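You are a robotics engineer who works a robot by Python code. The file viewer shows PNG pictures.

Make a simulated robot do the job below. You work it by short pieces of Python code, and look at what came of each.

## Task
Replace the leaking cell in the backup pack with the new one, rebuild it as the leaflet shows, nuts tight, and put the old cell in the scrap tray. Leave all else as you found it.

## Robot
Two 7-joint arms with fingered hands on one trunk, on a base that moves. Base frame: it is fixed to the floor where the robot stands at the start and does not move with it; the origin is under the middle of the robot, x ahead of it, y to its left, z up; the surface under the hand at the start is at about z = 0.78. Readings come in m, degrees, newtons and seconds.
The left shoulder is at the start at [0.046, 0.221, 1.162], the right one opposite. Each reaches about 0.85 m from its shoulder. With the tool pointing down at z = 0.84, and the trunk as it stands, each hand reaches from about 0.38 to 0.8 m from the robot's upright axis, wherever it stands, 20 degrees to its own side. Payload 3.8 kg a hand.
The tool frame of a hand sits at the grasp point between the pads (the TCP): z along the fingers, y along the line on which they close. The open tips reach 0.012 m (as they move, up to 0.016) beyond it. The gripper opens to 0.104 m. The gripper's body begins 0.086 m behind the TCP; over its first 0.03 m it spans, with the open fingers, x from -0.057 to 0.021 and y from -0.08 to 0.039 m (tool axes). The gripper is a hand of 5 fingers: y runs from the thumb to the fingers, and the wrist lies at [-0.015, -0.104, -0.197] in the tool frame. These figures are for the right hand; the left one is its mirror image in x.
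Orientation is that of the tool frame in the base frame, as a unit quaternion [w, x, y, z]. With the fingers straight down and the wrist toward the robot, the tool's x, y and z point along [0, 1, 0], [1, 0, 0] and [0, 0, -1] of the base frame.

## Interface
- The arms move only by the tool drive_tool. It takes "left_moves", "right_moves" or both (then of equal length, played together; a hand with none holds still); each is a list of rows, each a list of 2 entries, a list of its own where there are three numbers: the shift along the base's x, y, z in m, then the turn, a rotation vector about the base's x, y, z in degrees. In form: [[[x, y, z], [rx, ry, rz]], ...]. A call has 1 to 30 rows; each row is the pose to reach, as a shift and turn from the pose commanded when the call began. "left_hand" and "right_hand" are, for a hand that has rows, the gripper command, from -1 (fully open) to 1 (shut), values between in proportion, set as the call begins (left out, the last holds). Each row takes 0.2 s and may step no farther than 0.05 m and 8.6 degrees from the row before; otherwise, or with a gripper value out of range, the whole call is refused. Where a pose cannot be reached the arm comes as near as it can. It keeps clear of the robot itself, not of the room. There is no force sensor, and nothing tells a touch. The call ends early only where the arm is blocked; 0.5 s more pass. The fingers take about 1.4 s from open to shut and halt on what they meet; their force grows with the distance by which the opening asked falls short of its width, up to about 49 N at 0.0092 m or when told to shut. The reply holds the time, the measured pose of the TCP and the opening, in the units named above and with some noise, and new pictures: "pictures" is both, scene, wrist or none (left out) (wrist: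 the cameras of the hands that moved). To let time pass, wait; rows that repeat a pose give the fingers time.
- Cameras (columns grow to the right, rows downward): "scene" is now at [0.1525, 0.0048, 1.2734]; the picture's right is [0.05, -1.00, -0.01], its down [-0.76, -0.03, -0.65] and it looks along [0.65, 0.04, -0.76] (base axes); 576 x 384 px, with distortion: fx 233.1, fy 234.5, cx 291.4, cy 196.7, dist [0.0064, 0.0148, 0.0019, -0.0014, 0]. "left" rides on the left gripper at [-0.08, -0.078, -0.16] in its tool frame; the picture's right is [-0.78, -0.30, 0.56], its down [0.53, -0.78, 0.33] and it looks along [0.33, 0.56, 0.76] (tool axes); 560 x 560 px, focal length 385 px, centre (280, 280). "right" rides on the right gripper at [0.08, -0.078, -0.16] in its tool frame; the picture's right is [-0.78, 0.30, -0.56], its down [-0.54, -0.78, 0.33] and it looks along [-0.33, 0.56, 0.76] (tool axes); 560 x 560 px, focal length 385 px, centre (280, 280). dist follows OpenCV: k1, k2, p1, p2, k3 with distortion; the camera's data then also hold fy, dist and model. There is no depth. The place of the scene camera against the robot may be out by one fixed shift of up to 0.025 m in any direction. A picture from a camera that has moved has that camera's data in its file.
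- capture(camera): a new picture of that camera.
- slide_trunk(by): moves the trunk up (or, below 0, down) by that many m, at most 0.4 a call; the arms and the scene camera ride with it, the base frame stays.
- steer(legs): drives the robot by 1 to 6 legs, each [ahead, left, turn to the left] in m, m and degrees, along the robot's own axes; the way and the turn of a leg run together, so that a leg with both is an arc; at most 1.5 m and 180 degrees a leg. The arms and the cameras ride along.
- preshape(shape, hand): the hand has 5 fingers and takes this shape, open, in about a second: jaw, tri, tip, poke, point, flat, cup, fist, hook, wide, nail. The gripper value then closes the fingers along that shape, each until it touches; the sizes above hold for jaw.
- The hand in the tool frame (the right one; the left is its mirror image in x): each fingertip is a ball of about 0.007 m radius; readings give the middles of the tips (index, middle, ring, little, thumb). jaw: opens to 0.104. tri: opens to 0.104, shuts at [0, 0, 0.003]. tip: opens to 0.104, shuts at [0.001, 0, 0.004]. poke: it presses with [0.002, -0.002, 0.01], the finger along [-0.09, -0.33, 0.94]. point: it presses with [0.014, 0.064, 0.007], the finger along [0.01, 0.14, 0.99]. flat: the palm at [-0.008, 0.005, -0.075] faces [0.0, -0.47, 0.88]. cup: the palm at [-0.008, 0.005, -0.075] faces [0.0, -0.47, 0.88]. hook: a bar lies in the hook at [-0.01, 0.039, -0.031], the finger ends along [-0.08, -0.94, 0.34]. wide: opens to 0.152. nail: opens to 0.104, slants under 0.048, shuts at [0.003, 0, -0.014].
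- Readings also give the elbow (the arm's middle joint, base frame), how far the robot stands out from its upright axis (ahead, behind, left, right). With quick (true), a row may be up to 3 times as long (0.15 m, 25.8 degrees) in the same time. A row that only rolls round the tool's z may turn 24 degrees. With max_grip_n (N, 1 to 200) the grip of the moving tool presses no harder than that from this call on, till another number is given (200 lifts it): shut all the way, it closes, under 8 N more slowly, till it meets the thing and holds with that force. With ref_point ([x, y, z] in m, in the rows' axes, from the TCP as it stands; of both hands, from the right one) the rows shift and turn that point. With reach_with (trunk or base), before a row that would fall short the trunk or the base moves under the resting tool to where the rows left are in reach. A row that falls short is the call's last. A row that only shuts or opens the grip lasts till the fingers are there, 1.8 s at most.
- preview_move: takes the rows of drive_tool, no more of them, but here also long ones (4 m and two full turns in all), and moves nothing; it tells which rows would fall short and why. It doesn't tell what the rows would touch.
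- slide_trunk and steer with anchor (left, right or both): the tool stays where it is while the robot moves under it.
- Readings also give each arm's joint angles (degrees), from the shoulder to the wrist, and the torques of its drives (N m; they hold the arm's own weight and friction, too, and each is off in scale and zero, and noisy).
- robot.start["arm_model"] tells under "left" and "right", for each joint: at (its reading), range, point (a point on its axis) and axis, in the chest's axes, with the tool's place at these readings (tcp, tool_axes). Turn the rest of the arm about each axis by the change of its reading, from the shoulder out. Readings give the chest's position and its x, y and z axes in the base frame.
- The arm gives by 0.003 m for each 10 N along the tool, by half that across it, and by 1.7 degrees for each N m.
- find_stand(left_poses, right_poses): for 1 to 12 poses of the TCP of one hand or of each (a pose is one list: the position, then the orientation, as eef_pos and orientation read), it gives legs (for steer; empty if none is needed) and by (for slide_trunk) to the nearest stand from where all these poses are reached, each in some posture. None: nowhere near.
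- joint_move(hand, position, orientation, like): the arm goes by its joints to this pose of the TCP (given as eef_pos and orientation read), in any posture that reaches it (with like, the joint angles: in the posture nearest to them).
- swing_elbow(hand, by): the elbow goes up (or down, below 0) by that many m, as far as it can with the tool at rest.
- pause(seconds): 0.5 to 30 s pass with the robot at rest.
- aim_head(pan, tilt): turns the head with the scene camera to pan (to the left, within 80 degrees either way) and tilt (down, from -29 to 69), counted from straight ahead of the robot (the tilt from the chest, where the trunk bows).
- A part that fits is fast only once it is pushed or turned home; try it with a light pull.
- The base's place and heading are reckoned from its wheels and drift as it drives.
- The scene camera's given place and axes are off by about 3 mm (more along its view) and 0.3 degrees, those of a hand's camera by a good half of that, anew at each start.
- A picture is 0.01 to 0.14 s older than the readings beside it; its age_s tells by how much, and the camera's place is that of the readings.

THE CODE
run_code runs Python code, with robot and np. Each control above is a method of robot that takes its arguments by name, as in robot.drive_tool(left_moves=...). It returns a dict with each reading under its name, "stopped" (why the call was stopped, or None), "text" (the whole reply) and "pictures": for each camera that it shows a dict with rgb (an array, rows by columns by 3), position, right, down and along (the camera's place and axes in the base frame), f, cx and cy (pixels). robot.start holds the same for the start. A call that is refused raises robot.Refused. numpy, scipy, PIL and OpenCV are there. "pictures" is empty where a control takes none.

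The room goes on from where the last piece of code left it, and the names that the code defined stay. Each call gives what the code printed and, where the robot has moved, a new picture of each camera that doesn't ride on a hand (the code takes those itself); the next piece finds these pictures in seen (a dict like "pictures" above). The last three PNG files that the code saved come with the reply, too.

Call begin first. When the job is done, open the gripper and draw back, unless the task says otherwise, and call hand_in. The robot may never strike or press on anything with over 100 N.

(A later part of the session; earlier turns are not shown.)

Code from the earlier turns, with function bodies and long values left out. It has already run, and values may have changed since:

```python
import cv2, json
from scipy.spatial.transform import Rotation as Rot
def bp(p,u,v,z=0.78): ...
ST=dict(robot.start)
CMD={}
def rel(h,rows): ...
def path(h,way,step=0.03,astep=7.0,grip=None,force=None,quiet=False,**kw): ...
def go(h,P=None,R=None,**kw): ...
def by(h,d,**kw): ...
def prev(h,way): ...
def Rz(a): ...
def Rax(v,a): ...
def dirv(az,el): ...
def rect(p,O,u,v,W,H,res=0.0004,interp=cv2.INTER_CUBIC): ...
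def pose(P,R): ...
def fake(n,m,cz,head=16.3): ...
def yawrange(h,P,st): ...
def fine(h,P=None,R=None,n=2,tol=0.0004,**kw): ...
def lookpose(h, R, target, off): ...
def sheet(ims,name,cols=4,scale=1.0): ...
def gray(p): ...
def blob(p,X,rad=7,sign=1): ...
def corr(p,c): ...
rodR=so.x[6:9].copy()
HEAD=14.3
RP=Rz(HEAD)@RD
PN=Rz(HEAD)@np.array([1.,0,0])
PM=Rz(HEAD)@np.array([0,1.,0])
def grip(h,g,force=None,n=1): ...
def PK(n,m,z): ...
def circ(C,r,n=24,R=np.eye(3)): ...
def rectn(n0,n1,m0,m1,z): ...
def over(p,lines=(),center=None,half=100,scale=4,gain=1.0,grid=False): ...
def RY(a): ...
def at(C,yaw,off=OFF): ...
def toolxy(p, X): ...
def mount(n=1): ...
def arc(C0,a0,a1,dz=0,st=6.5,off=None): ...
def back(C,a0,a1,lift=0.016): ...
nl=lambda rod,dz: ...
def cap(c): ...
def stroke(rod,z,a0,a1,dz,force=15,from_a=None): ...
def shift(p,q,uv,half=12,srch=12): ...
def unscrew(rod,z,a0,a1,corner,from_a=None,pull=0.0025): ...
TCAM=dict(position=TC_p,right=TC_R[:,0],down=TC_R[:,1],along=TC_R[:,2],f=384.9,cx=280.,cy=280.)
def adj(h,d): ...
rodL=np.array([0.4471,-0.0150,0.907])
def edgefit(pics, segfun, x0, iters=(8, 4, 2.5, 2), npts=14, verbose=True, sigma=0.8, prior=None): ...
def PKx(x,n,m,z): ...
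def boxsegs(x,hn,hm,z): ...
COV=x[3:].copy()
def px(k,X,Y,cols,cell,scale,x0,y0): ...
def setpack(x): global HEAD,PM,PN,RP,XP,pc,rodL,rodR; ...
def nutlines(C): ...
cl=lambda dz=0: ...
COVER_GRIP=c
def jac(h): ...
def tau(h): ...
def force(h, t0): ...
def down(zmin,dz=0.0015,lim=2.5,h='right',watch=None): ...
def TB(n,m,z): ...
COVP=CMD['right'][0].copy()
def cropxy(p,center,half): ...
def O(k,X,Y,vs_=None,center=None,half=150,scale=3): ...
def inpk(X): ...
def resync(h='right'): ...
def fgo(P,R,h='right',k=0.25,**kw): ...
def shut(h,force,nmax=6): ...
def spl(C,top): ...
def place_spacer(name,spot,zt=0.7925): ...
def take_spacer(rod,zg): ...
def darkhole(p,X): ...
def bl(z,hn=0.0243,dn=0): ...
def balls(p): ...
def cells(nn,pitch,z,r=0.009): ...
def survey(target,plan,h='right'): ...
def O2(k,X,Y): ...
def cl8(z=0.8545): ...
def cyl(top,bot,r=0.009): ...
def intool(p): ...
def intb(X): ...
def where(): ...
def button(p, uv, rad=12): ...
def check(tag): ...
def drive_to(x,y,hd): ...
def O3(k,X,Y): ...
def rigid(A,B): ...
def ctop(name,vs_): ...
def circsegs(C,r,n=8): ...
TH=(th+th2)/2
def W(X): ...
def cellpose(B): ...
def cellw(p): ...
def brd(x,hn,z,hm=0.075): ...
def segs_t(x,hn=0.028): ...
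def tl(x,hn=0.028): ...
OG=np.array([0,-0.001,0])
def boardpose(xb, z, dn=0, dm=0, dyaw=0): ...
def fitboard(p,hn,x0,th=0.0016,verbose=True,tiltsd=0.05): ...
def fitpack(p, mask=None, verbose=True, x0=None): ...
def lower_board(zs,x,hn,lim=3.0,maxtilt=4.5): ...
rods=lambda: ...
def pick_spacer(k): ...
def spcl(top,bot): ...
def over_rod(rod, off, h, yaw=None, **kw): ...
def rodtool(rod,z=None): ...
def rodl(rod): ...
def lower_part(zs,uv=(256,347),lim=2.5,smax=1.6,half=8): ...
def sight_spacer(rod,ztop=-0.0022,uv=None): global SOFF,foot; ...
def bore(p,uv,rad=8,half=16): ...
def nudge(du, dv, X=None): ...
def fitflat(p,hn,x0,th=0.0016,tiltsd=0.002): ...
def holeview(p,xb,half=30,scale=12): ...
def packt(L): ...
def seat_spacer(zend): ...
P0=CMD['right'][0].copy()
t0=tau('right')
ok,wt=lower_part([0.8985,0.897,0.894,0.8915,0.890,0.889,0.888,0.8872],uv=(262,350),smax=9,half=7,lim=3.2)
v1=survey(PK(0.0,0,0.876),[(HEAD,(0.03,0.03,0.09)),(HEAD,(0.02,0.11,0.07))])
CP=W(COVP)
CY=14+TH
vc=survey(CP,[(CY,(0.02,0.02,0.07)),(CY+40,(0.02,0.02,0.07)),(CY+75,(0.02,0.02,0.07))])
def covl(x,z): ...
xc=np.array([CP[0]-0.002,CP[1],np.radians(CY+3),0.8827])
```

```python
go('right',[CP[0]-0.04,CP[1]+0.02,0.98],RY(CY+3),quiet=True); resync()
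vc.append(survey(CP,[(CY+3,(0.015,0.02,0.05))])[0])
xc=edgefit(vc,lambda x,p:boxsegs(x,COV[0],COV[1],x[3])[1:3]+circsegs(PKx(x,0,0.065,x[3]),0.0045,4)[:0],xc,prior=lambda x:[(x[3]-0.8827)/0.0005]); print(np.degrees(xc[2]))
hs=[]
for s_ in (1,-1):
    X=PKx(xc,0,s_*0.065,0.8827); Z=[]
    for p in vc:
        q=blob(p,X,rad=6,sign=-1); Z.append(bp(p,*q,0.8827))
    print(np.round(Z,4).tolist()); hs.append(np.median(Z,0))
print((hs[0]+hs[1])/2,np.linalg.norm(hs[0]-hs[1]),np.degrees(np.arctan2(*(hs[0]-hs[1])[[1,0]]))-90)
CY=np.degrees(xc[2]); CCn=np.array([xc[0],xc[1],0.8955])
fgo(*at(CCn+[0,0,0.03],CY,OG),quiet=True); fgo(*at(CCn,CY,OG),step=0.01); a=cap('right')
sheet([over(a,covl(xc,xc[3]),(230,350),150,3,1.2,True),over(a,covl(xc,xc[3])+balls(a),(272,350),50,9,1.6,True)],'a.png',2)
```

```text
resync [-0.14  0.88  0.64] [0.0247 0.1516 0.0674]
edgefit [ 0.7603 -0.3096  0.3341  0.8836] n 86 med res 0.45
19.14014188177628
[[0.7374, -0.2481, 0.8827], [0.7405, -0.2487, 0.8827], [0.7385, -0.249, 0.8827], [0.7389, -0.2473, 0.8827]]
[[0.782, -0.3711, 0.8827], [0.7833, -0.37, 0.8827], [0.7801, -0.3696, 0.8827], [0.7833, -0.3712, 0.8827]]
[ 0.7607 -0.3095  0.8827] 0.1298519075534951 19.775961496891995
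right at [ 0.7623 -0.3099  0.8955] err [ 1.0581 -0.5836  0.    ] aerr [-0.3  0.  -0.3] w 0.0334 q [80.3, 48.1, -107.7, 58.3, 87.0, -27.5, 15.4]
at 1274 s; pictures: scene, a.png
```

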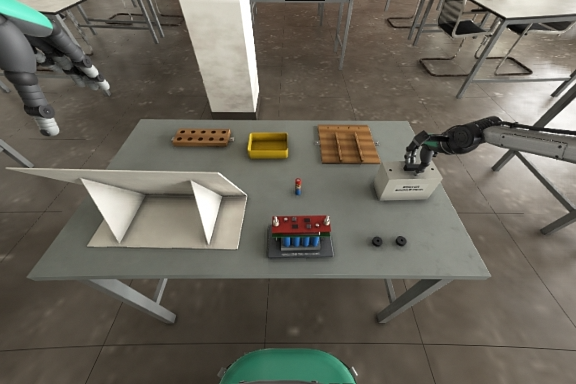

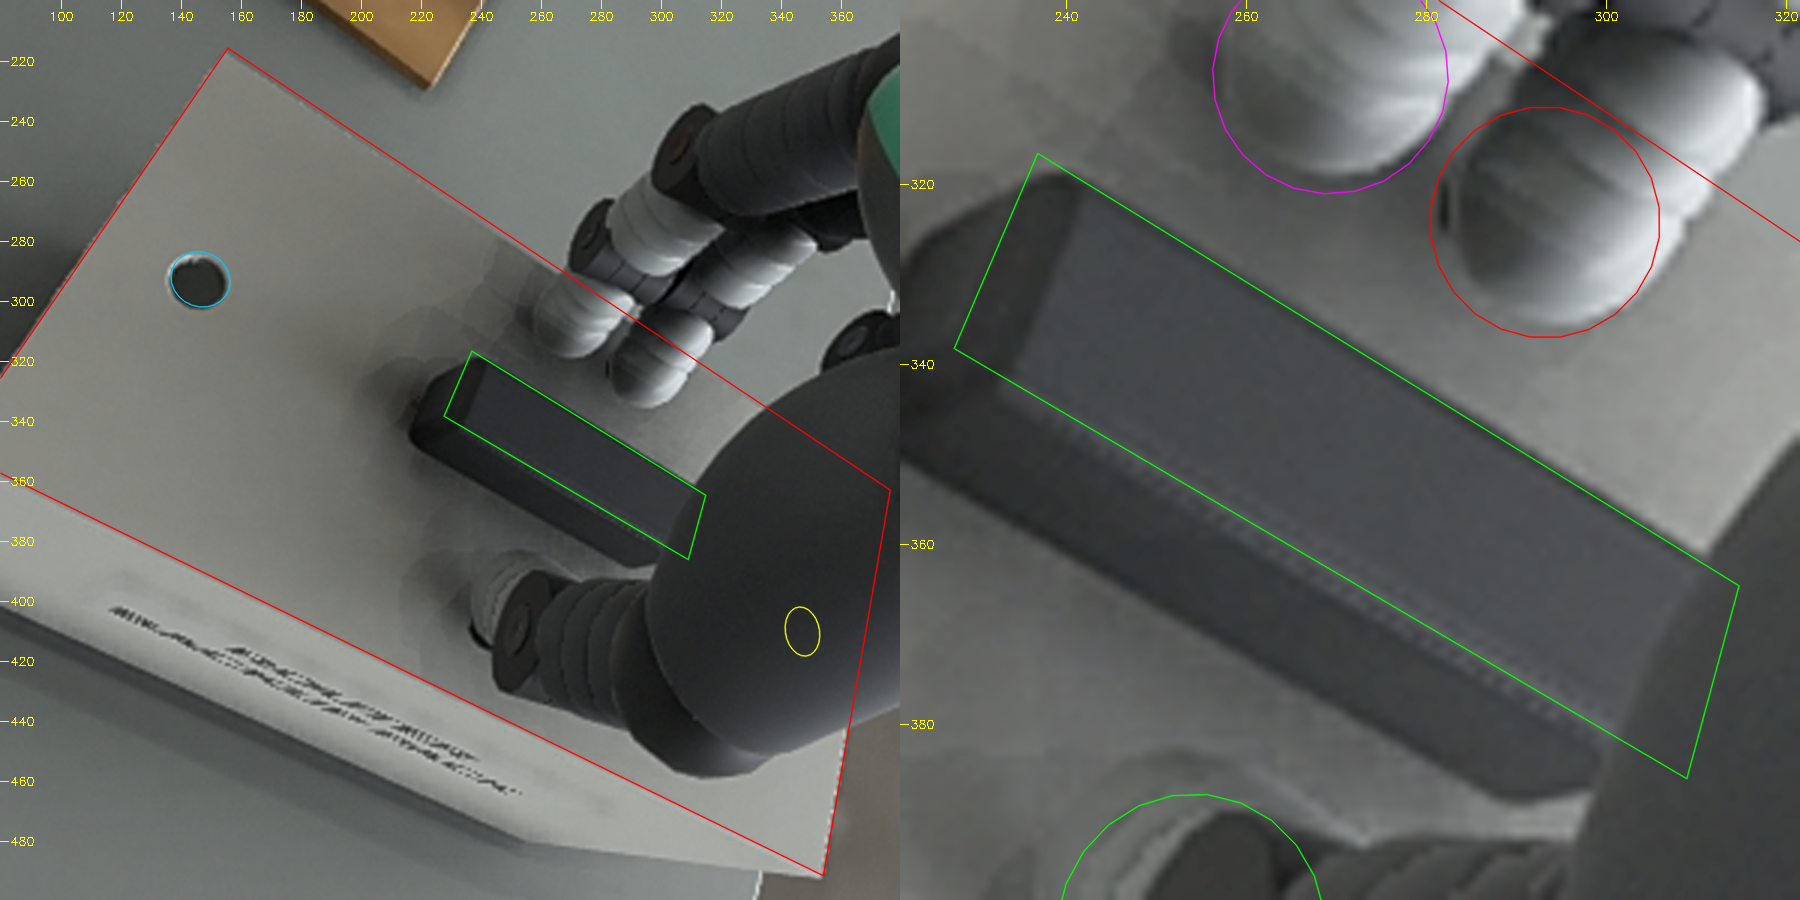

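```python
M3=np.zeros((560,560),np.uint8)
cv2.fillPoly(M3,[np.array([[232,385],[245,355],[240,320],[255,270],[290,230],[380,190],[560,190],[560,440],[375,440],[345,462],[300,466],[235,435]])],1); M3=M3.astype(bool)
CH=0.1027
def covpts(x):
    R=Rot.from_rotvec([x[4],x[5],x[2]]).as_matrix(); C=np.array([x[0],x[1],x[3]])
    f=lambda a,b,c=0: C+R@np.array([a,b,c])
    return f,R
def covsegs(x,p=None):
    f,R=covpts(x); a,b=COV[1],COV[0]; h=x[6]
    c=circ(f(0.065,0),0.0045,8,R)
    return [(f(a,-b),f(a,b)),(f(a,b),f(-a,b)),(f(-a,b),f(-a,-b)),(f(-a,-b),f(-a,-b,h)),(f(-a,-b,h),f(a,-b,h)),(f(-a,-b),f(a,-b))]
def covL(x):
    f,R=covpts(x); return [np.array(s) for s in covsegs(x)]+[circ(f(0.065,0),0.0045,R=R)]
def fitcov(p,x0,free_h=False,flat=False,verbose=True,iters=(7,4,3,2,2),zsd=0.0007):
    q=dict(intool(p),mask=M3)
    pr=lambda x:[(x[3]-x0[3])/zsd,x[4]/(0.001 if flat else 0.1),x[5]/(0.001 if flat else 0.1),(x[6]-CH)/(0.01 if free_h else 0.00005)]
    x=edgefit([q],covsegs,list(x0[:6])+[CH],iters=iters,npts=50,prior=pr,verbose=False)
    if verbose: print('cover mm',(x[[0,1,3,6]]*1000).round(2),'deg yaw,rx,ry',np.degrees(x[[2,4,5]]).round(2))
    return x
xv0=fitcov(a,np.array([0,-0.001,0,0.0128,0,0]),free_h=True,flat=True); CH=xv0[6]
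fitcov(a,xv0)
shut('right',12); grip('right',1,force=18,n=2); b=cap('right'); xv=fitcov(b,xv0); print(ST['right_fingertips'])
by('right',[0,0,0.012],step=0.003); c3=cap('right'); xv=fitcov(c3,xv); print(ST['right_fingertips'])
sheet([over(intool(q),covL(x),(210,350),160,3,1.2,True) for q,x in ((a,xv0),(c3,xv))],'a.png',2)
```

```text
cover mm [  1.09  -0.77  12.83 102.91] deg yaw,rx,ry [-0.27  0.3  -0.02]
cover mm [  1.1   -0.73  12.97 102.91] deg yaw,rx,ry [-0.25  0.29 -0.19]
shut 2 0.0078 [[0.0086, 0.0095, 0.0043], [-0.0093, 0.0082, 0.0037], [-0.0253, -0.0056, -0.065], [-0.0367, -0.006, -0.0698], [-0.0004, -0.0154, 0.0034]]
cover mm [  0.8   -1.38  12.7  102.91] deg yaw,rx,ry [-0.52  0.46 -0.33]
[[0.009, 0.0091, 0.005], [-0.0105, 0.0097, 0.0043], [-0.0251, -0.0039, -0.0646], [-0.0367, -0.006, -0.0698], [-0.0004, -0.0154, 0.0034]]
right at [ 0.7604 -0.3092  0.9066] err [-1.1064  0.2623 -0.9   ] aerr [-0.2 -0.1 -0.3] w 0.0062 q [81.6, 49.1, -107.6, 60.2, 85.9, -28.7, 16.6]
cover mm [  0.34  -1.54  12.98 102.91] deg yaw,rx,ry [-1.02  1.67 -0.81]
[[0.009, 0.0091, 0.005], [-0.0105, 0.0097, 0.0043], [-0.0251, -0.0039, -0.0646], [-0.0367, -0.006, -0.0698], [-0.0002, -0.0139, 0.0035]]
at 1278 s; pictures: scene, a.png
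```

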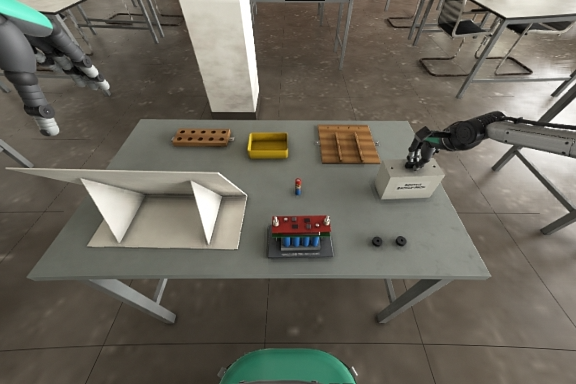

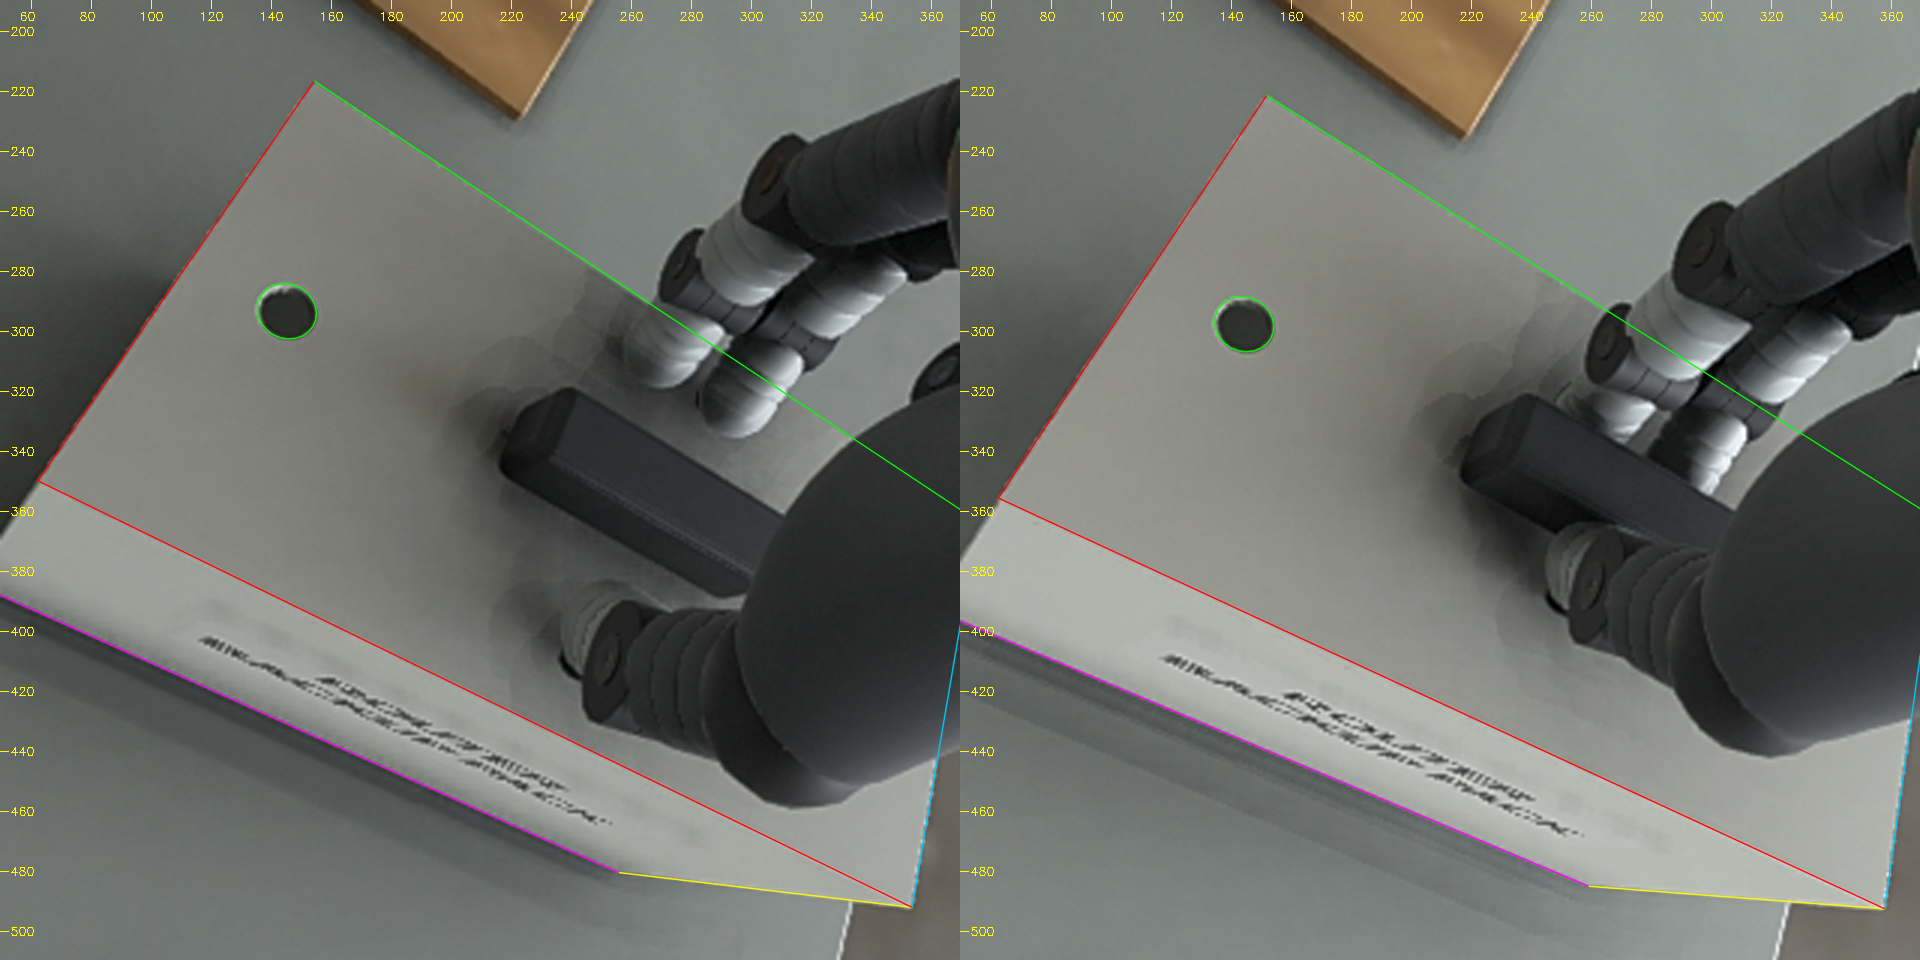

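```python
R_=CMD['right'][1]
fgo([0.745,-0.305,0.96],R_,step=0.015,quiet=True); fgo([0.66,-0.25,1.045],R_,step=0.02,quiet=True)
xv=fitcov(cap('right'),xv)
def covpose(x,z,dn=0,dm=0):
    # tool pose that holds the cover level over the pack with its top at z
    Rc=Rot.from_rotvec([x[4]-np.radians(0.15),x[5],x[2]]).as_matrix(); R=RP@Rc.T
    return PK(dn,dm,z)-R@np.array([x[0],x[1],x[3]]),R
fgo(*covpose(xv,1.035),step=0.02); xv=fitcov(cap('right'),xv)
fgo(*covpose(xv,1.020),step=0.01); a=cap('right'); xv=fitcov(a,xv); s=cap('scene')
PL=lambda:packt([rectn(-0.052,0.052,-0.089,0.089,0.79),rectn(-0.029,0.029,-0.075,0.075,0.859),rectn(-0.033,0.033,-0.053,0.053,0.805)])
sheet([over(intool(a),covL(xv)+PL(),(190,400),160,3,1.3,True),over(s,[],PK(0,0,0.92),80,6,1.2)],'a.png',2)
```

```text
cover mm [  1.64  -1.79  12.73 102.91] deg yaw,rx,ry [-2.48  1.52 -0.78]
right at [ 0.4811 -0.0361  1.0471] err [-0.0966  0.0747 -0.6416] aerr [-0.1 -0.2  0.1] w 0.0046 q [99.4, 36.3, -104.7, 121.5, 50.6, -77.4, 94.2]
cover mm [  2.7   -2.09  12.73 102.91] deg yaw,rx,ry [-1.74  0.44  0.07]
right at [ 0.4838 -0.0373  1.0327] err [ 1.8318 -0.469  -0.0461] aerr [ 0.3 -0.1 -0. ] w 0.005 q [99.2, 35.5, -106.4, 120.1, 50.7, -75.6, 93.6]
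cover mm [  0.93  -1.88  12.7  102.91] deg yaw,rx,ry [ 2.72  0.43 -0.62]
at 1286 s; pictures: scene, a.png
```

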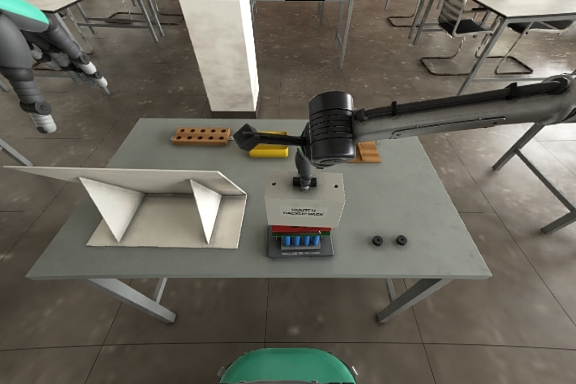

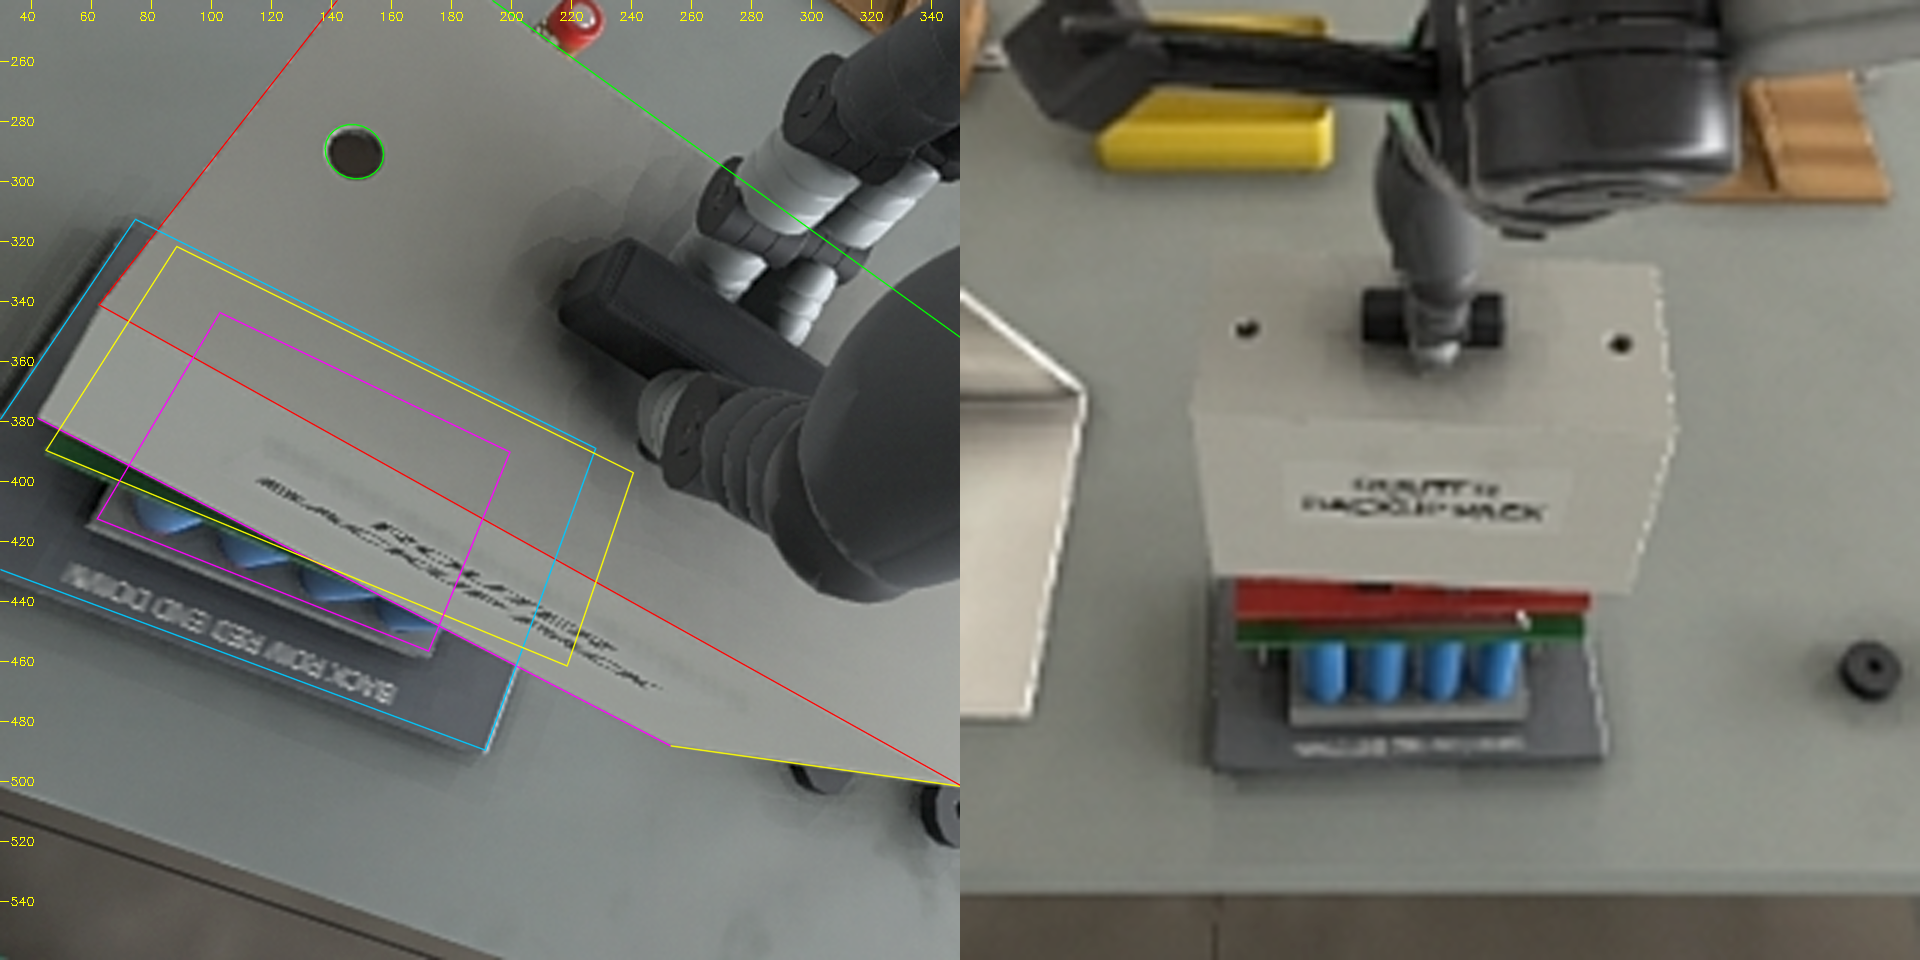

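```python
print(np.array(ST['right_fingertips'])[[0,1,4]].tolist())
for i in range(5):
    grip('right',1,n=1); xv=fitcov(cap('right'),xv); print(np.array(ST['right_fingertips'])[[0,1,4]].tolist(),ST['right_width'])
```

```text
[[0.008, 0.0078, 0.0038], [-0.0081, 0.0081, 0.0037], [0.001, -0.0145, 0.003]]
cover mm [  3.02  -1.94  12.66 102.91] deg yaw,rx,ry [-1.75  0.72  0.13]
[[0.0103, 0.0086, 0.0044], [-0.0088, 0.0088, 0.0046], [0.001, -0.0145, 0.003]] 0.005
cover mm [  3.08  -1.91  12.68 102.91] deg yaw,rx,ry [-1.95  0.71  0.07]
[[0.0103, 0.0086, 0.0044], [-0.0088, 0.0088, 0.0046], [0.001, -0.0145, 0.003]] 0.005
cover mm [  5.43  -2.18  11.7  102.91] deg yaw,rx,ry [-3.26 -0.01  0.48]
[[0.0107, 0.0079, 0.0041], [-0.0083, 0.0092, 0.0036], [0.001, -0.0145, 0.003]] 0.0054
cover mm [  5.59  -2.23  11.54 102.91] deg yaw,rx,ry [-3.34 -0.04  0.63]
[[0.0107, 0.0079, 0.0041], [-0.0083, 0.0092, 0.0036], [0.001, -0.0145, 0.003]] 0.0054
cover mm [  5.57  -2.19  11.6  102.91] deg yaw,rx,ry [-3.32 -0.04  0.55]
[[0.0107, 0.0079, 0.0041], [-0.0083, 0.0092, 0.0036], [0.001, -0.0145, 0.003]] 0.0054
at 1287 s; pictures: scene
```

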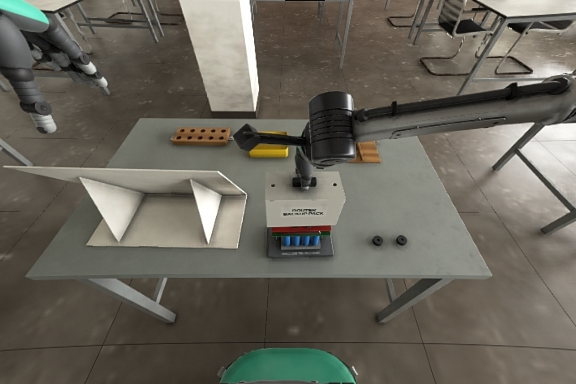

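```python
for i in range(7):
    grip('right',1,force=10,n=1); a=cap('right'); xv=fitcov(a,xv); print(np.array(ST['right_fingertips'])[[0,1,4]].tolist(),ST['right_width'])
sheet([over(intool(a),covL(xv),(210,370),160,3,1.3,True),over(a,balls(a),(265,350),60,8,1.6,True)],'a.png',2)
```

```text
cover mm [  1.87  -1.63  12.92 102.91] deg yaw,rx,ry [1.81 1.74 0.37]
[[0.008, 0.0087, 0.0045], [-0.0083, 0.0092, 0.0036], [0.0021, -0.0155, 0.0035]] 0.0063
cover mm [  1.96  -1.65  13.06 102.91] deg yaw,rx,ry [3.19 2.95 0.57]
[[0.0077, 0.0096, 0.0051], [-0.0083, 0.0092, 0.0036], [0.0021, -0.0155, 0.0035]] 0.0059
cover mm [  1.89  -1.62  13.22 102.91] deg yaw,rx,ry [2.86 2.37 0.59]
[[0.0077, 0.0096, 0.0051], [-0.0083, 0.0092, 0.0036], [0.0021, -0.0155, 0.0035]] 0.0059
cover mm [  1.92  -1.59  13.24 102.91] deg yaw,rx,ry [2.86 2.44 0.53]
[[0.0077, 0.0096, 0.0051], [-0.0083, 0.0092, 0.0036], [0.0021, -0.0155, 0.0035]] 0.0059
cover mm [  1.66  -1.61  13.31 102.91] deg yaw,rx,ry [1.86 2.39 0.54]
[[0.0079, 0.0093, 0.0053], [-0.0083, 0.0092, 0.0036], [0.0021, -0.0155, 0.0035]] 0.0058
cover mm [  1.65  -1.61  13.3  102.91] deg yaw,rx,ry [1.34 2.38 0.54]
[[0.0079, 0.0093, 0.0053], [-0.0083, 0.0092, 0.0036], [0.001, -0.0154, 0.0038]] 0.0058
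cover mm [  1.61  -1.6   13.32 102.91] deg yaw,rx,ry [1.33 2.39 0.53]
[[0.0079, 0.0093, 0.0053], [-0.0083, 0.0092, 0.0036], [0.001, -0.0154, 0.0038]] 0.0058
at 1290 s; pictures: scene, a.png
```

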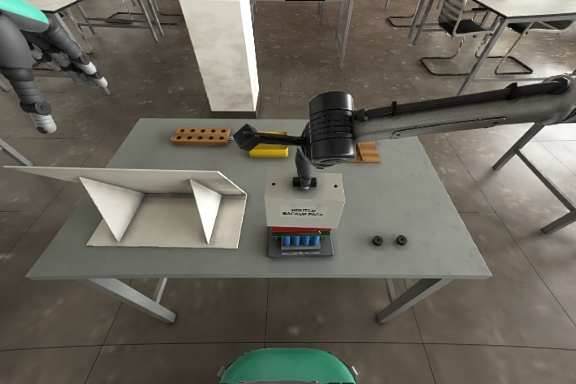

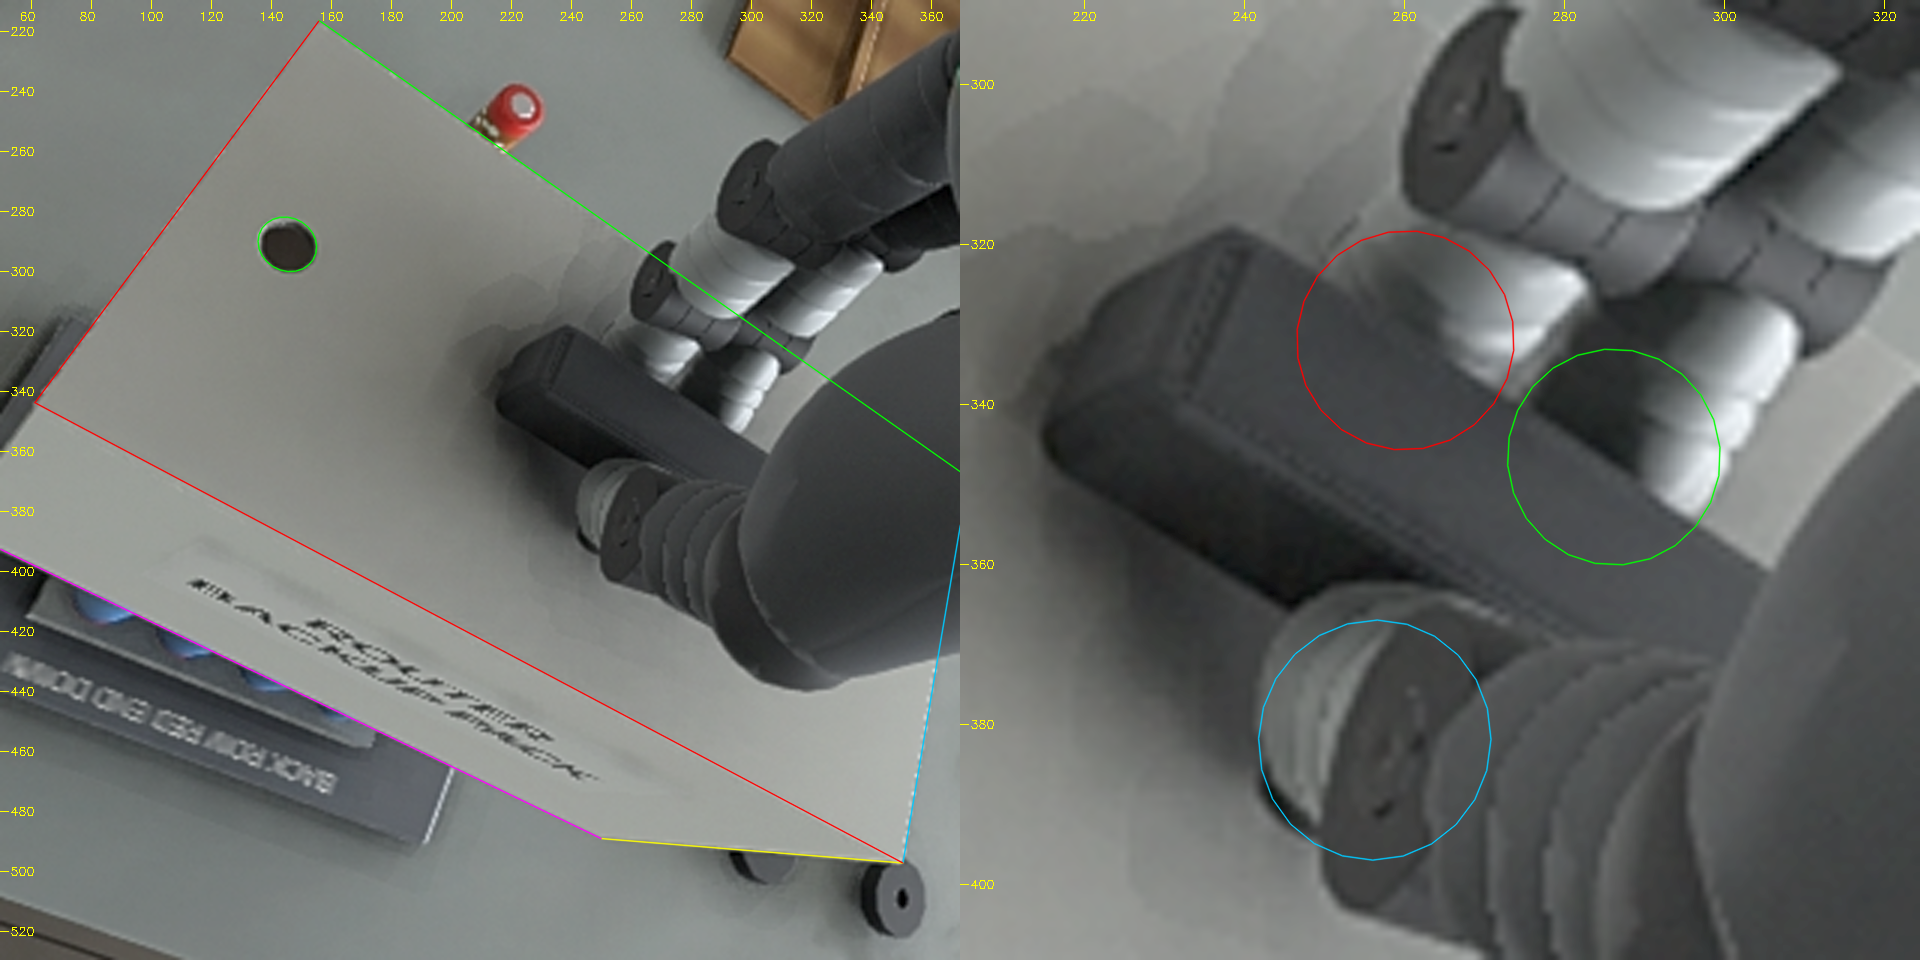

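```python
def coverr(x):
    # where the cover's rim and top are against the pack, by the commanded pose
    P,R=CMD['right']; f,Rc=covpts(x)
    w=lambda v:inpk(P+R@v)
    return np.round([(w(f(0.065,0))-[0,0.065,0])[:2],(w(f(-0.065,0))-[0,-0.065,0])[:2],(w(f(0.079,0,CH))-[0,0.079,0])[:2],(w(f(-0.079,0,CH))-[0,-0.079,0])[:2]],4)*1000,w(f(0,0))[2]
def lower_cover(zs,lim=2.5,tol=1.8):
    global xv
    out=[]
    for z in zs:
        zc=coverr(xv)[1]
        for k in range(3):
            e,_=coverr(xv)
            if np.abs(e).max()<tol*0.5: break
            go('right',*covpose(xv,zc),quiet=True); xv=fitcov(cap('right'),xv,verbose=False,iters=(9,5,3,2,2))
        t0=tau('right')
        go('right',*covpose(xv,z),quiet=True,step=0.006); F=force('right',t0); p=cap('right'); out.append(p); xv=fitcov(p,xv,verbose=False,iters=(9,5,3,2,2)); e,zc=coverr(xv)
        print(round(z,4),'k',k,'F',F.round(1),'tz',round(xv[3]*1000,1),'ang',np.degrees(xv[[2,4,5]]).round(1),'err',e.round(1).tolist())
        if F[2]<-lim: print('contact'); break
    return out
wt=lower_cover([1.015,1.0,0.99,0.983,0.976,0.969,0.962,0.955])
sheet([over(intool(wt[-1]),covL(xv)+PL(),(190,400),160,3,1.3,True),over(cap('scene'),[],PK(0,0,0.88),60,8,1.2)],'a.png',2)
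```

```text
1.015 k 2 F [0.1 0.5 0.3] tz 12.4 ang [-3.2  2.7 -0.1] err [[-1.0, 0.1], [0.9, 0.2], [-2.2, -0.5], [-0.0, -0.5]]
1.0 k 1 F [-1.1 -0.9  1.8] tz 13.2 ang [-1.2  3.4  0.2] err [[2.3, -1.5], [-2.2, -1.4], [1.5, -1.1], [-4.0, -1.0]]
0.99 k 1 F [ 0.6  0.7 -1.2] tz 13.2 ang [-1.2  2.7  0.2] err [[0.1, 0.1], [0.1, 0.1], [0.1, -0.0], [0.1, -0.0]]
0.983 k 0 F [-0.1 -0.1  0. ] tz 13.2 ang [-1.2  3.   0.2] err [[-0.0, -0.1], [-0.1, -0.1], [-0.8, -0.2], [-0.9, -0.2]]
0.976 k 1 F [ 0.6  0.7 -1.1] tz 13.2 ang [-1.2  2.9  0.3] err [[-0.0, 0.0], [-0.0, 0.0], [-0.6, 0.1], [-0.6, 0.1]]
0.969 k 0 F [ 0.   0.2 -0.1] tz 13.2 ang [-1.2  2.7  0.2] err [[0.0, -0.0], [0.0, -0.0], [0.1, -0.1], [0.1, -0.1]]
0.962 k 0 F [-0.3 -0.4  0.5] tz 13.2 ang [-1.2  2.7  0.3] err [[-0.1, 0.0], [-0.1, 0.0], [-0.4, 0.2], [-0.4, 0.2]]
0.955 k 0 F [-0.5 -0.7  0.8] tz 13.2 ang [-1.8  2.7  0. ] err [[-0.7, -0.1], [0.7, -0.1], [-1.1, -0.7], [0.5, -0.6]]
at 1300 s; pictures: scene, a.png
```

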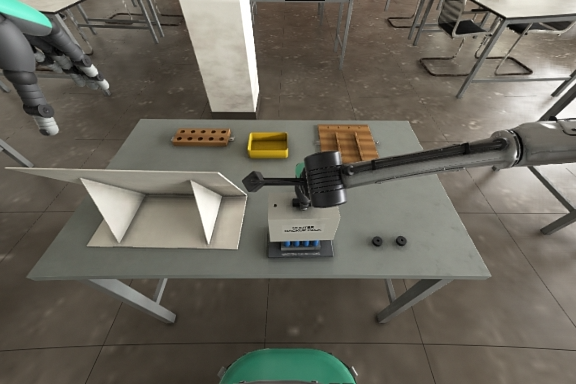

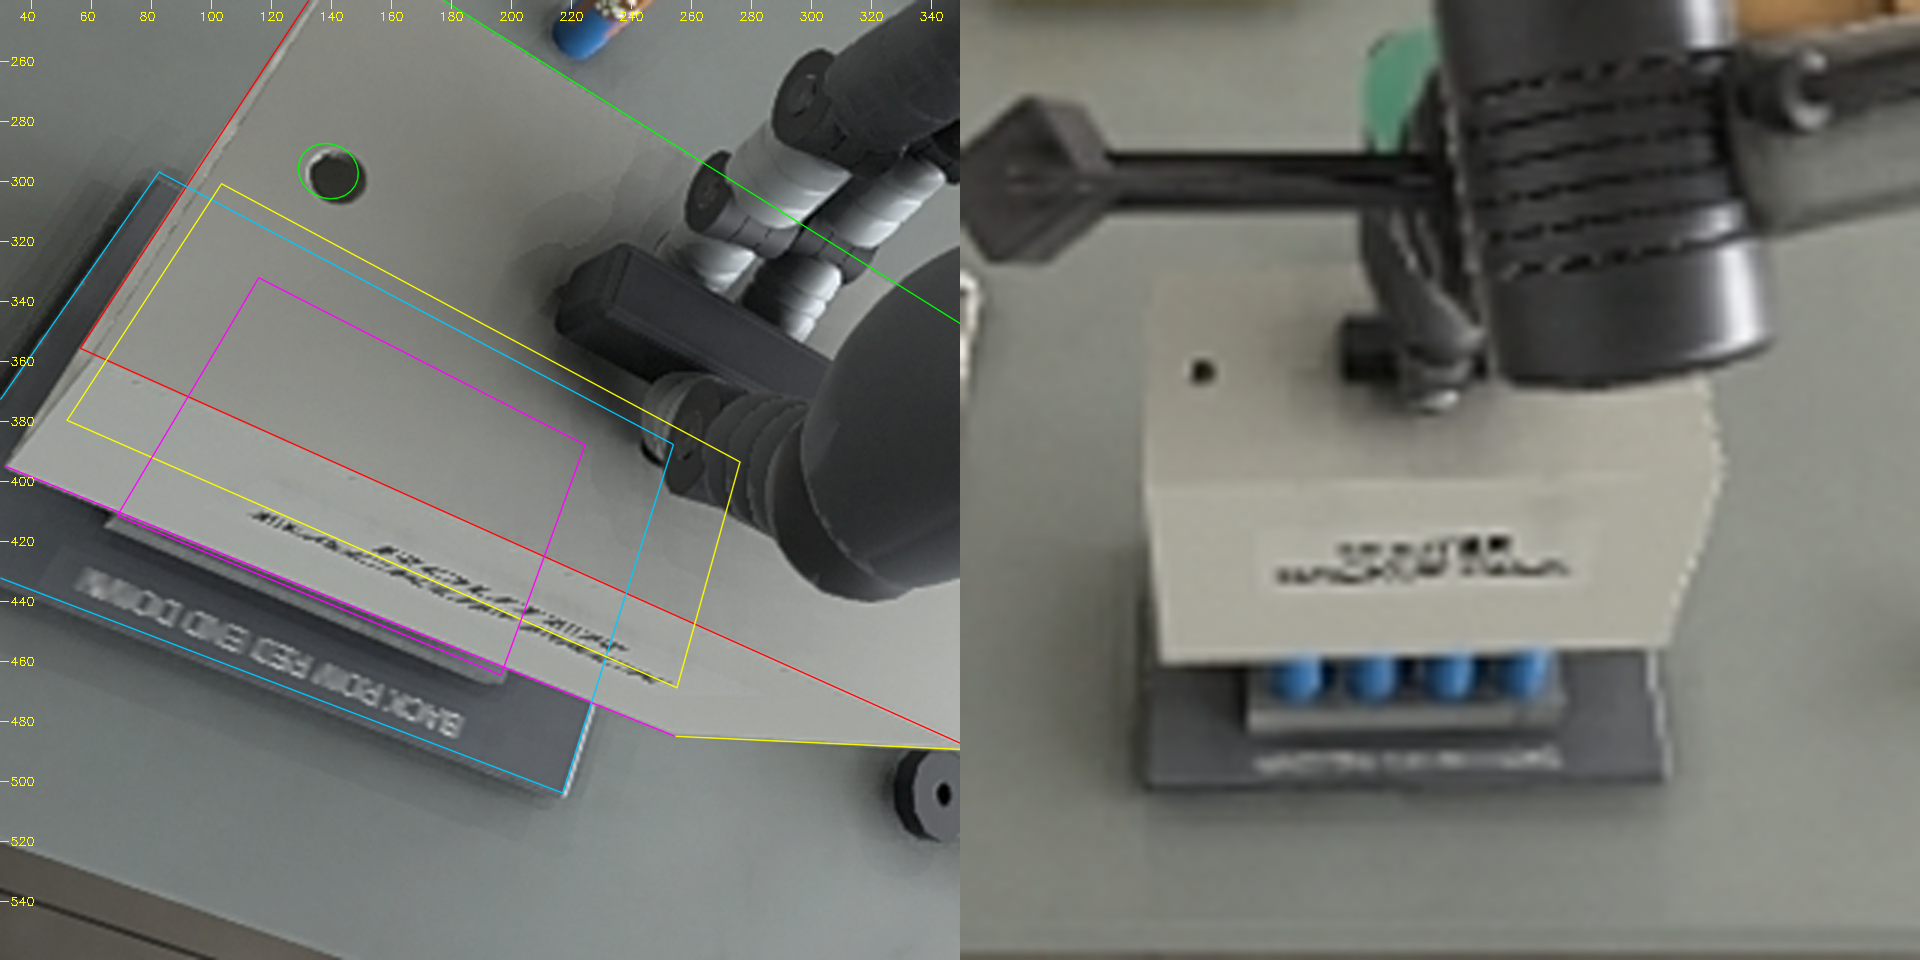

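```python
def covsegs(x,p=None):
    f,R=covpts(x); a,b=COV[1],COV[0]; h=x[6]
    cam=R.T@(TCAM['position']-f(0,0)); k=h if cam[0]>a else 0
    return [(f(a,-b,k),f(a,b,k)),(f(a,b),f(-a,b)),(f(-a,b),f(-a,-b)),(f(-a,-b),f(-a,-b,h)),(f(-a,-b,h),f(a,-b,h)),(f(-a,-b),f(a,-b))]
p=cap('right'); xv=fitcov(p,xv); xv=fitcov(p,xv); print(coverr(xv))
im0=over(intool(p),covL(xv),(190,400),160,3,1.3,True)
wt=lower_cover([0.945,0.935,0.925,0.917,0.913])
sheet([im0,over(intool(wt[-1]),covL(xv)+PL()[:1],(190,400),160,3,1.3,True),over(intool(wt[-1]),covL(xv)[-1:]+rodl(rodL)[:2],(142,297),30,12,1.6,True)],'a.png',2)
```

```text
cover mm [  0.98  -1.84  13.37 102.91] deg yaw,rx,ry [-2.01  2.76  1.25]
cover mm [  0.85  -1.82  13.47 102.91] deg yaw,rx,ry [-2.02  2.77  1.31]
(array([[-0.9, -1.9],
       [ 1. , -1.9],
       [-1.5, -0.2],
       [ 0.8, -0.1]]), np.float64(0.9547028115967753))
0.945 k 2 F [ 0.5 -0.  -0.1] tz 13.7 ang [-2.4  3.   1.1] err [[2.1, 9.7], [-2.3, 10.5], [6.4, -1.7], [1.1, -0.7]]
0.935 k 2 F [ 0.3 -0.1 -0.1] tz 17.6 ang [-3.3  5.5  9. ] err [[-0.8, -3.2], [0.9, -3.1], [-3.0, 0.8], [-0.9, 1.0]]
0.925 k 2 F [-0.2 -0.3  0.9] tz 14.9 ang [-3.   4.   4.1] err [[-0.1, -2.5], [0.7, -2.4], [-1.0, 0.7], [-0.0, 0.7]]
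0.917 k 1 F [-0.1  0.7 -0.3] tz 13.5 ang [-2.6  3.3  1.9] err [[0.4, 2.5], [-0.7, 2.6], [1.4, -0.6], [0.1, -0.5]]
0.913 k 2 F [ 0.2 -0.  -0.1] tz 13.5 ang [-1.4  2.8  1.6] err [[0.1, -0.1], [-0.0, -0.1], [0.1, 0.1], [0.0, 0.1]]
at 1313 s; pictures: scene, a.png
```

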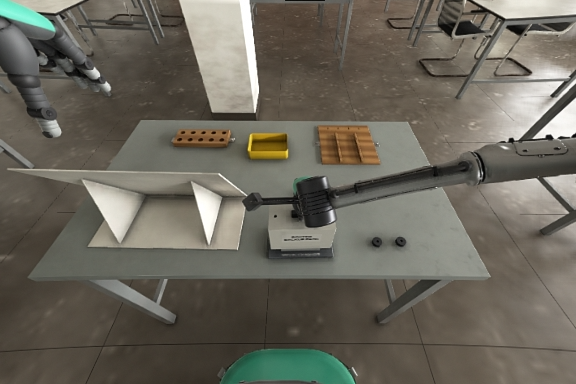

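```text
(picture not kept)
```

```python
by('right',-0.0004*PN,quiet=True)
def cover_down(zs,lim=2.5):
    t0=tau('right'); out=[]
    for z in zs:
        go('right',CMD['right'][0]*[1,1,0]+[0,0,z],None,quiet=True,step=0.004); F=force('right',t0); p=cap('right'); out.append(p)
        x=fitcov(p,xv,verbose=False,iters=(4,3,2),zsd=0.0004)
        print(round(z,4),'F',F.round(1),'mm',(x[[0,1,3]]*1000).round(1),'ang',np.degrees(x[[2,4,5]]).round(1))
        if F[2]<-lim: print('contact'); break
    return out
z0=CMD['right'][0][2]; print(z0)
wt=cover_down(z0-0.002*np.arange(1,7))
sheet([over(p,[],(142,294),24,10,1.5,True) for p in wt],'a.png',3)
```

```text
0.9266220930027764
0.9246 F [-0.1  0.   0. ] mm [ 1.3 -2.  13.6] ang [-1.5  3.1  1.6]
0.9226 F [ 0.5  0.8 -0.8] mm [ 1.2 -1.9 13.5] ang [-2.1  3.1  1.7]
0.9206 F [ 0.4  0.6 -0.7] mm [ 1.3 -2.  13.5] ang [-2.1  3.2  1.7]
0.9186 F [-0.1  0.4 -0.4] mm [ 1.3 -2.  13.6] ang [-2.1  3.2  1.6]
0.9166 F [ 0.4  0.6 -0.9] mm [ 1.3 -2.  13.6] ang [-2.1  3.2  1.6]
0.9146 F [-0.2  0.1  0.2] mm [ 1.3 -2.  13.6] ang [-2.1  3.1  1.6]
at 1317 s; pictures: scene, a.png
```

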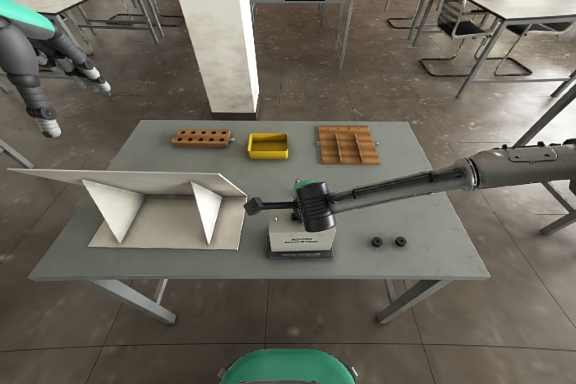

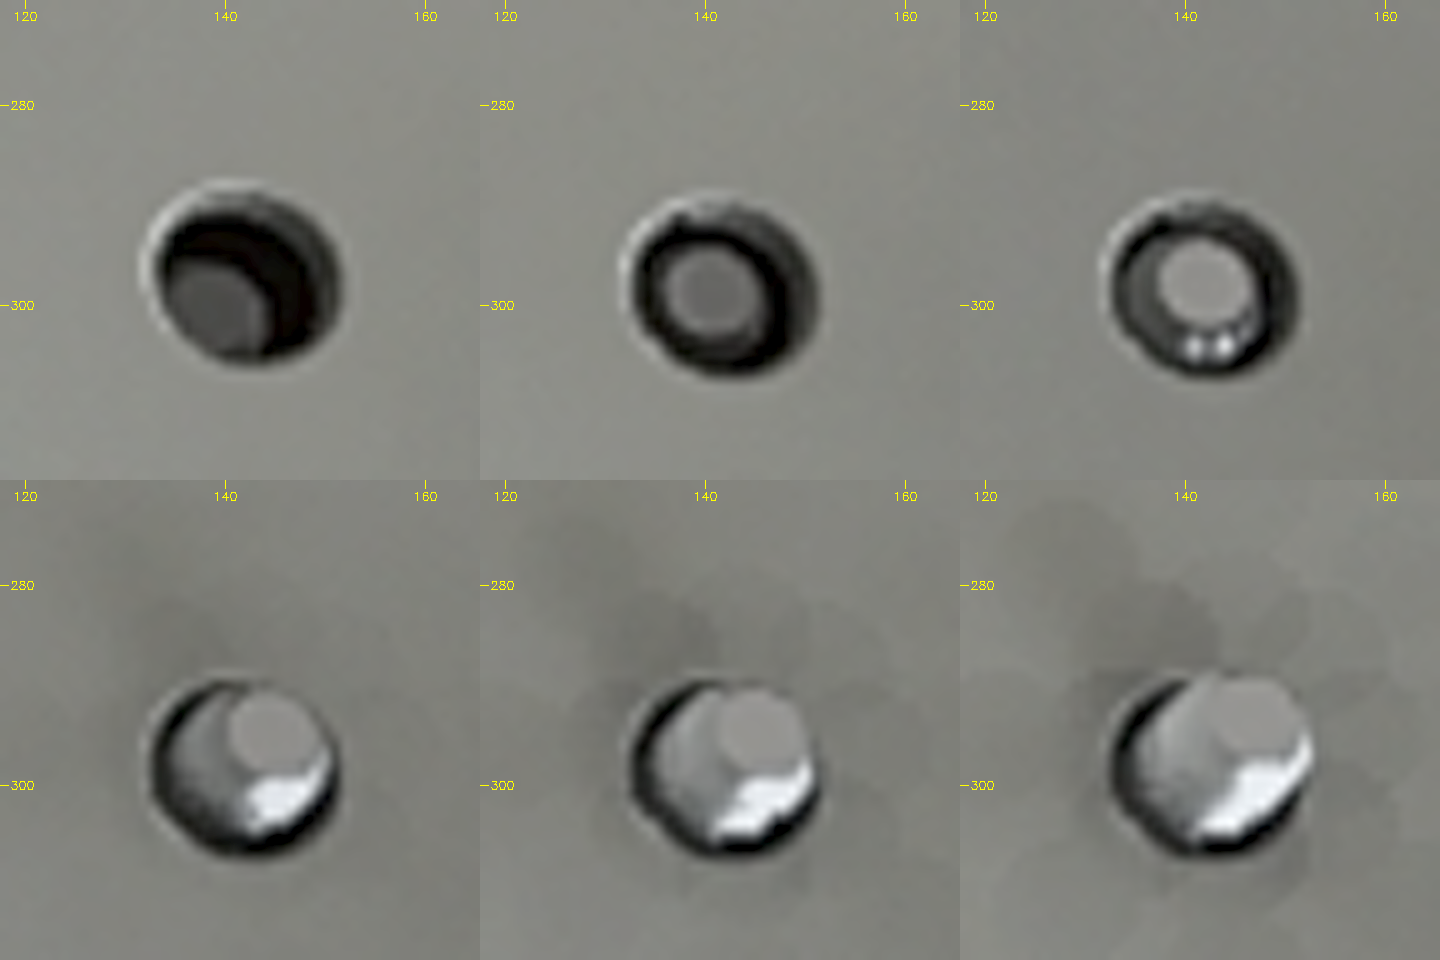

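```python
wt=cover_down([0.9126,0.9106,0.909,0.908,0.907,0.906,0.905],lim=3.0)
zc=CMD['right'][0][2]
by('right',[0,0,0.0008],quiet=True); grip('right',0.35,n=3); a=cap('right')
by('right',[0,0,0.03],step=0.008,quiet=True); fgo(CMD['right'][0]*[1,1,0]+[0,0,0.975],RY(HEAD),quiet=True)
grip('right',0.2,n=1)
vs=survey(PK(0.0,0,0.893),[(HEAD,(0.03,0.03,0.08)),(HEAD+50,(0.02,0.03,0.08)),(HEAD+95,(0.02,0.03,0.08))])
sheet([over(p,cl()+rods(),PK(0,0,0.88),160,3,1.3,True) for p in vs]+[over(cap('scene'),[],PK(0,0,0.86),60,8,1.2)],'a.png',2)
```

```text
0.9126 F [ 0.5  0.6 -1.1] mm [ 1.4 -2.  13.5] ang [-2.1  3.2  1.6]
0.9106 F [ 0.5  0.5 -0.9] mm [ 1.5 -2.  13.5] ang [-2.1  3.2  1.5]
0.909 F [-0.1  0.1 -0.2] mm [ 1.3 -2.  13.5] ang [-2.1  3.2  1.6]
0.908 F [ 0.2  0.  -0.4] mm [ 1.4 -2.  13.5] ang [-2.1  3.1  1.5]
0.907 F [ 0.5  0.6 -1.3] mm [ 1.3 -2.  13.5] ang [-2.1  3.2  1.6]
0.906 F [ 0.3  0.4 -2.6] mm [ 1.3 -2.  13.5] ang [-2.1  3.3  1.8]
0.905 F [ 0.5  0.6 -4.9] mm [ 1.1 -2.  13.4] ang [-2.2  3.5  1.9]
contact
at 1331 s; pictures: scene, a.png
```

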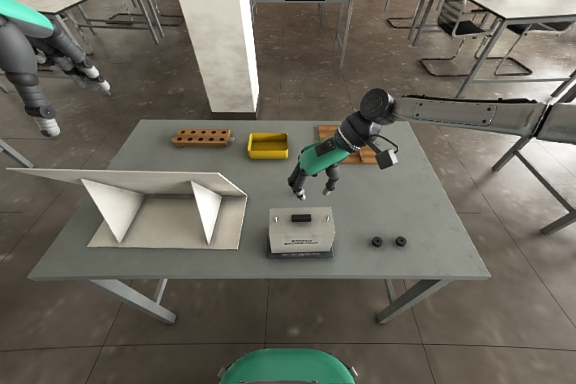

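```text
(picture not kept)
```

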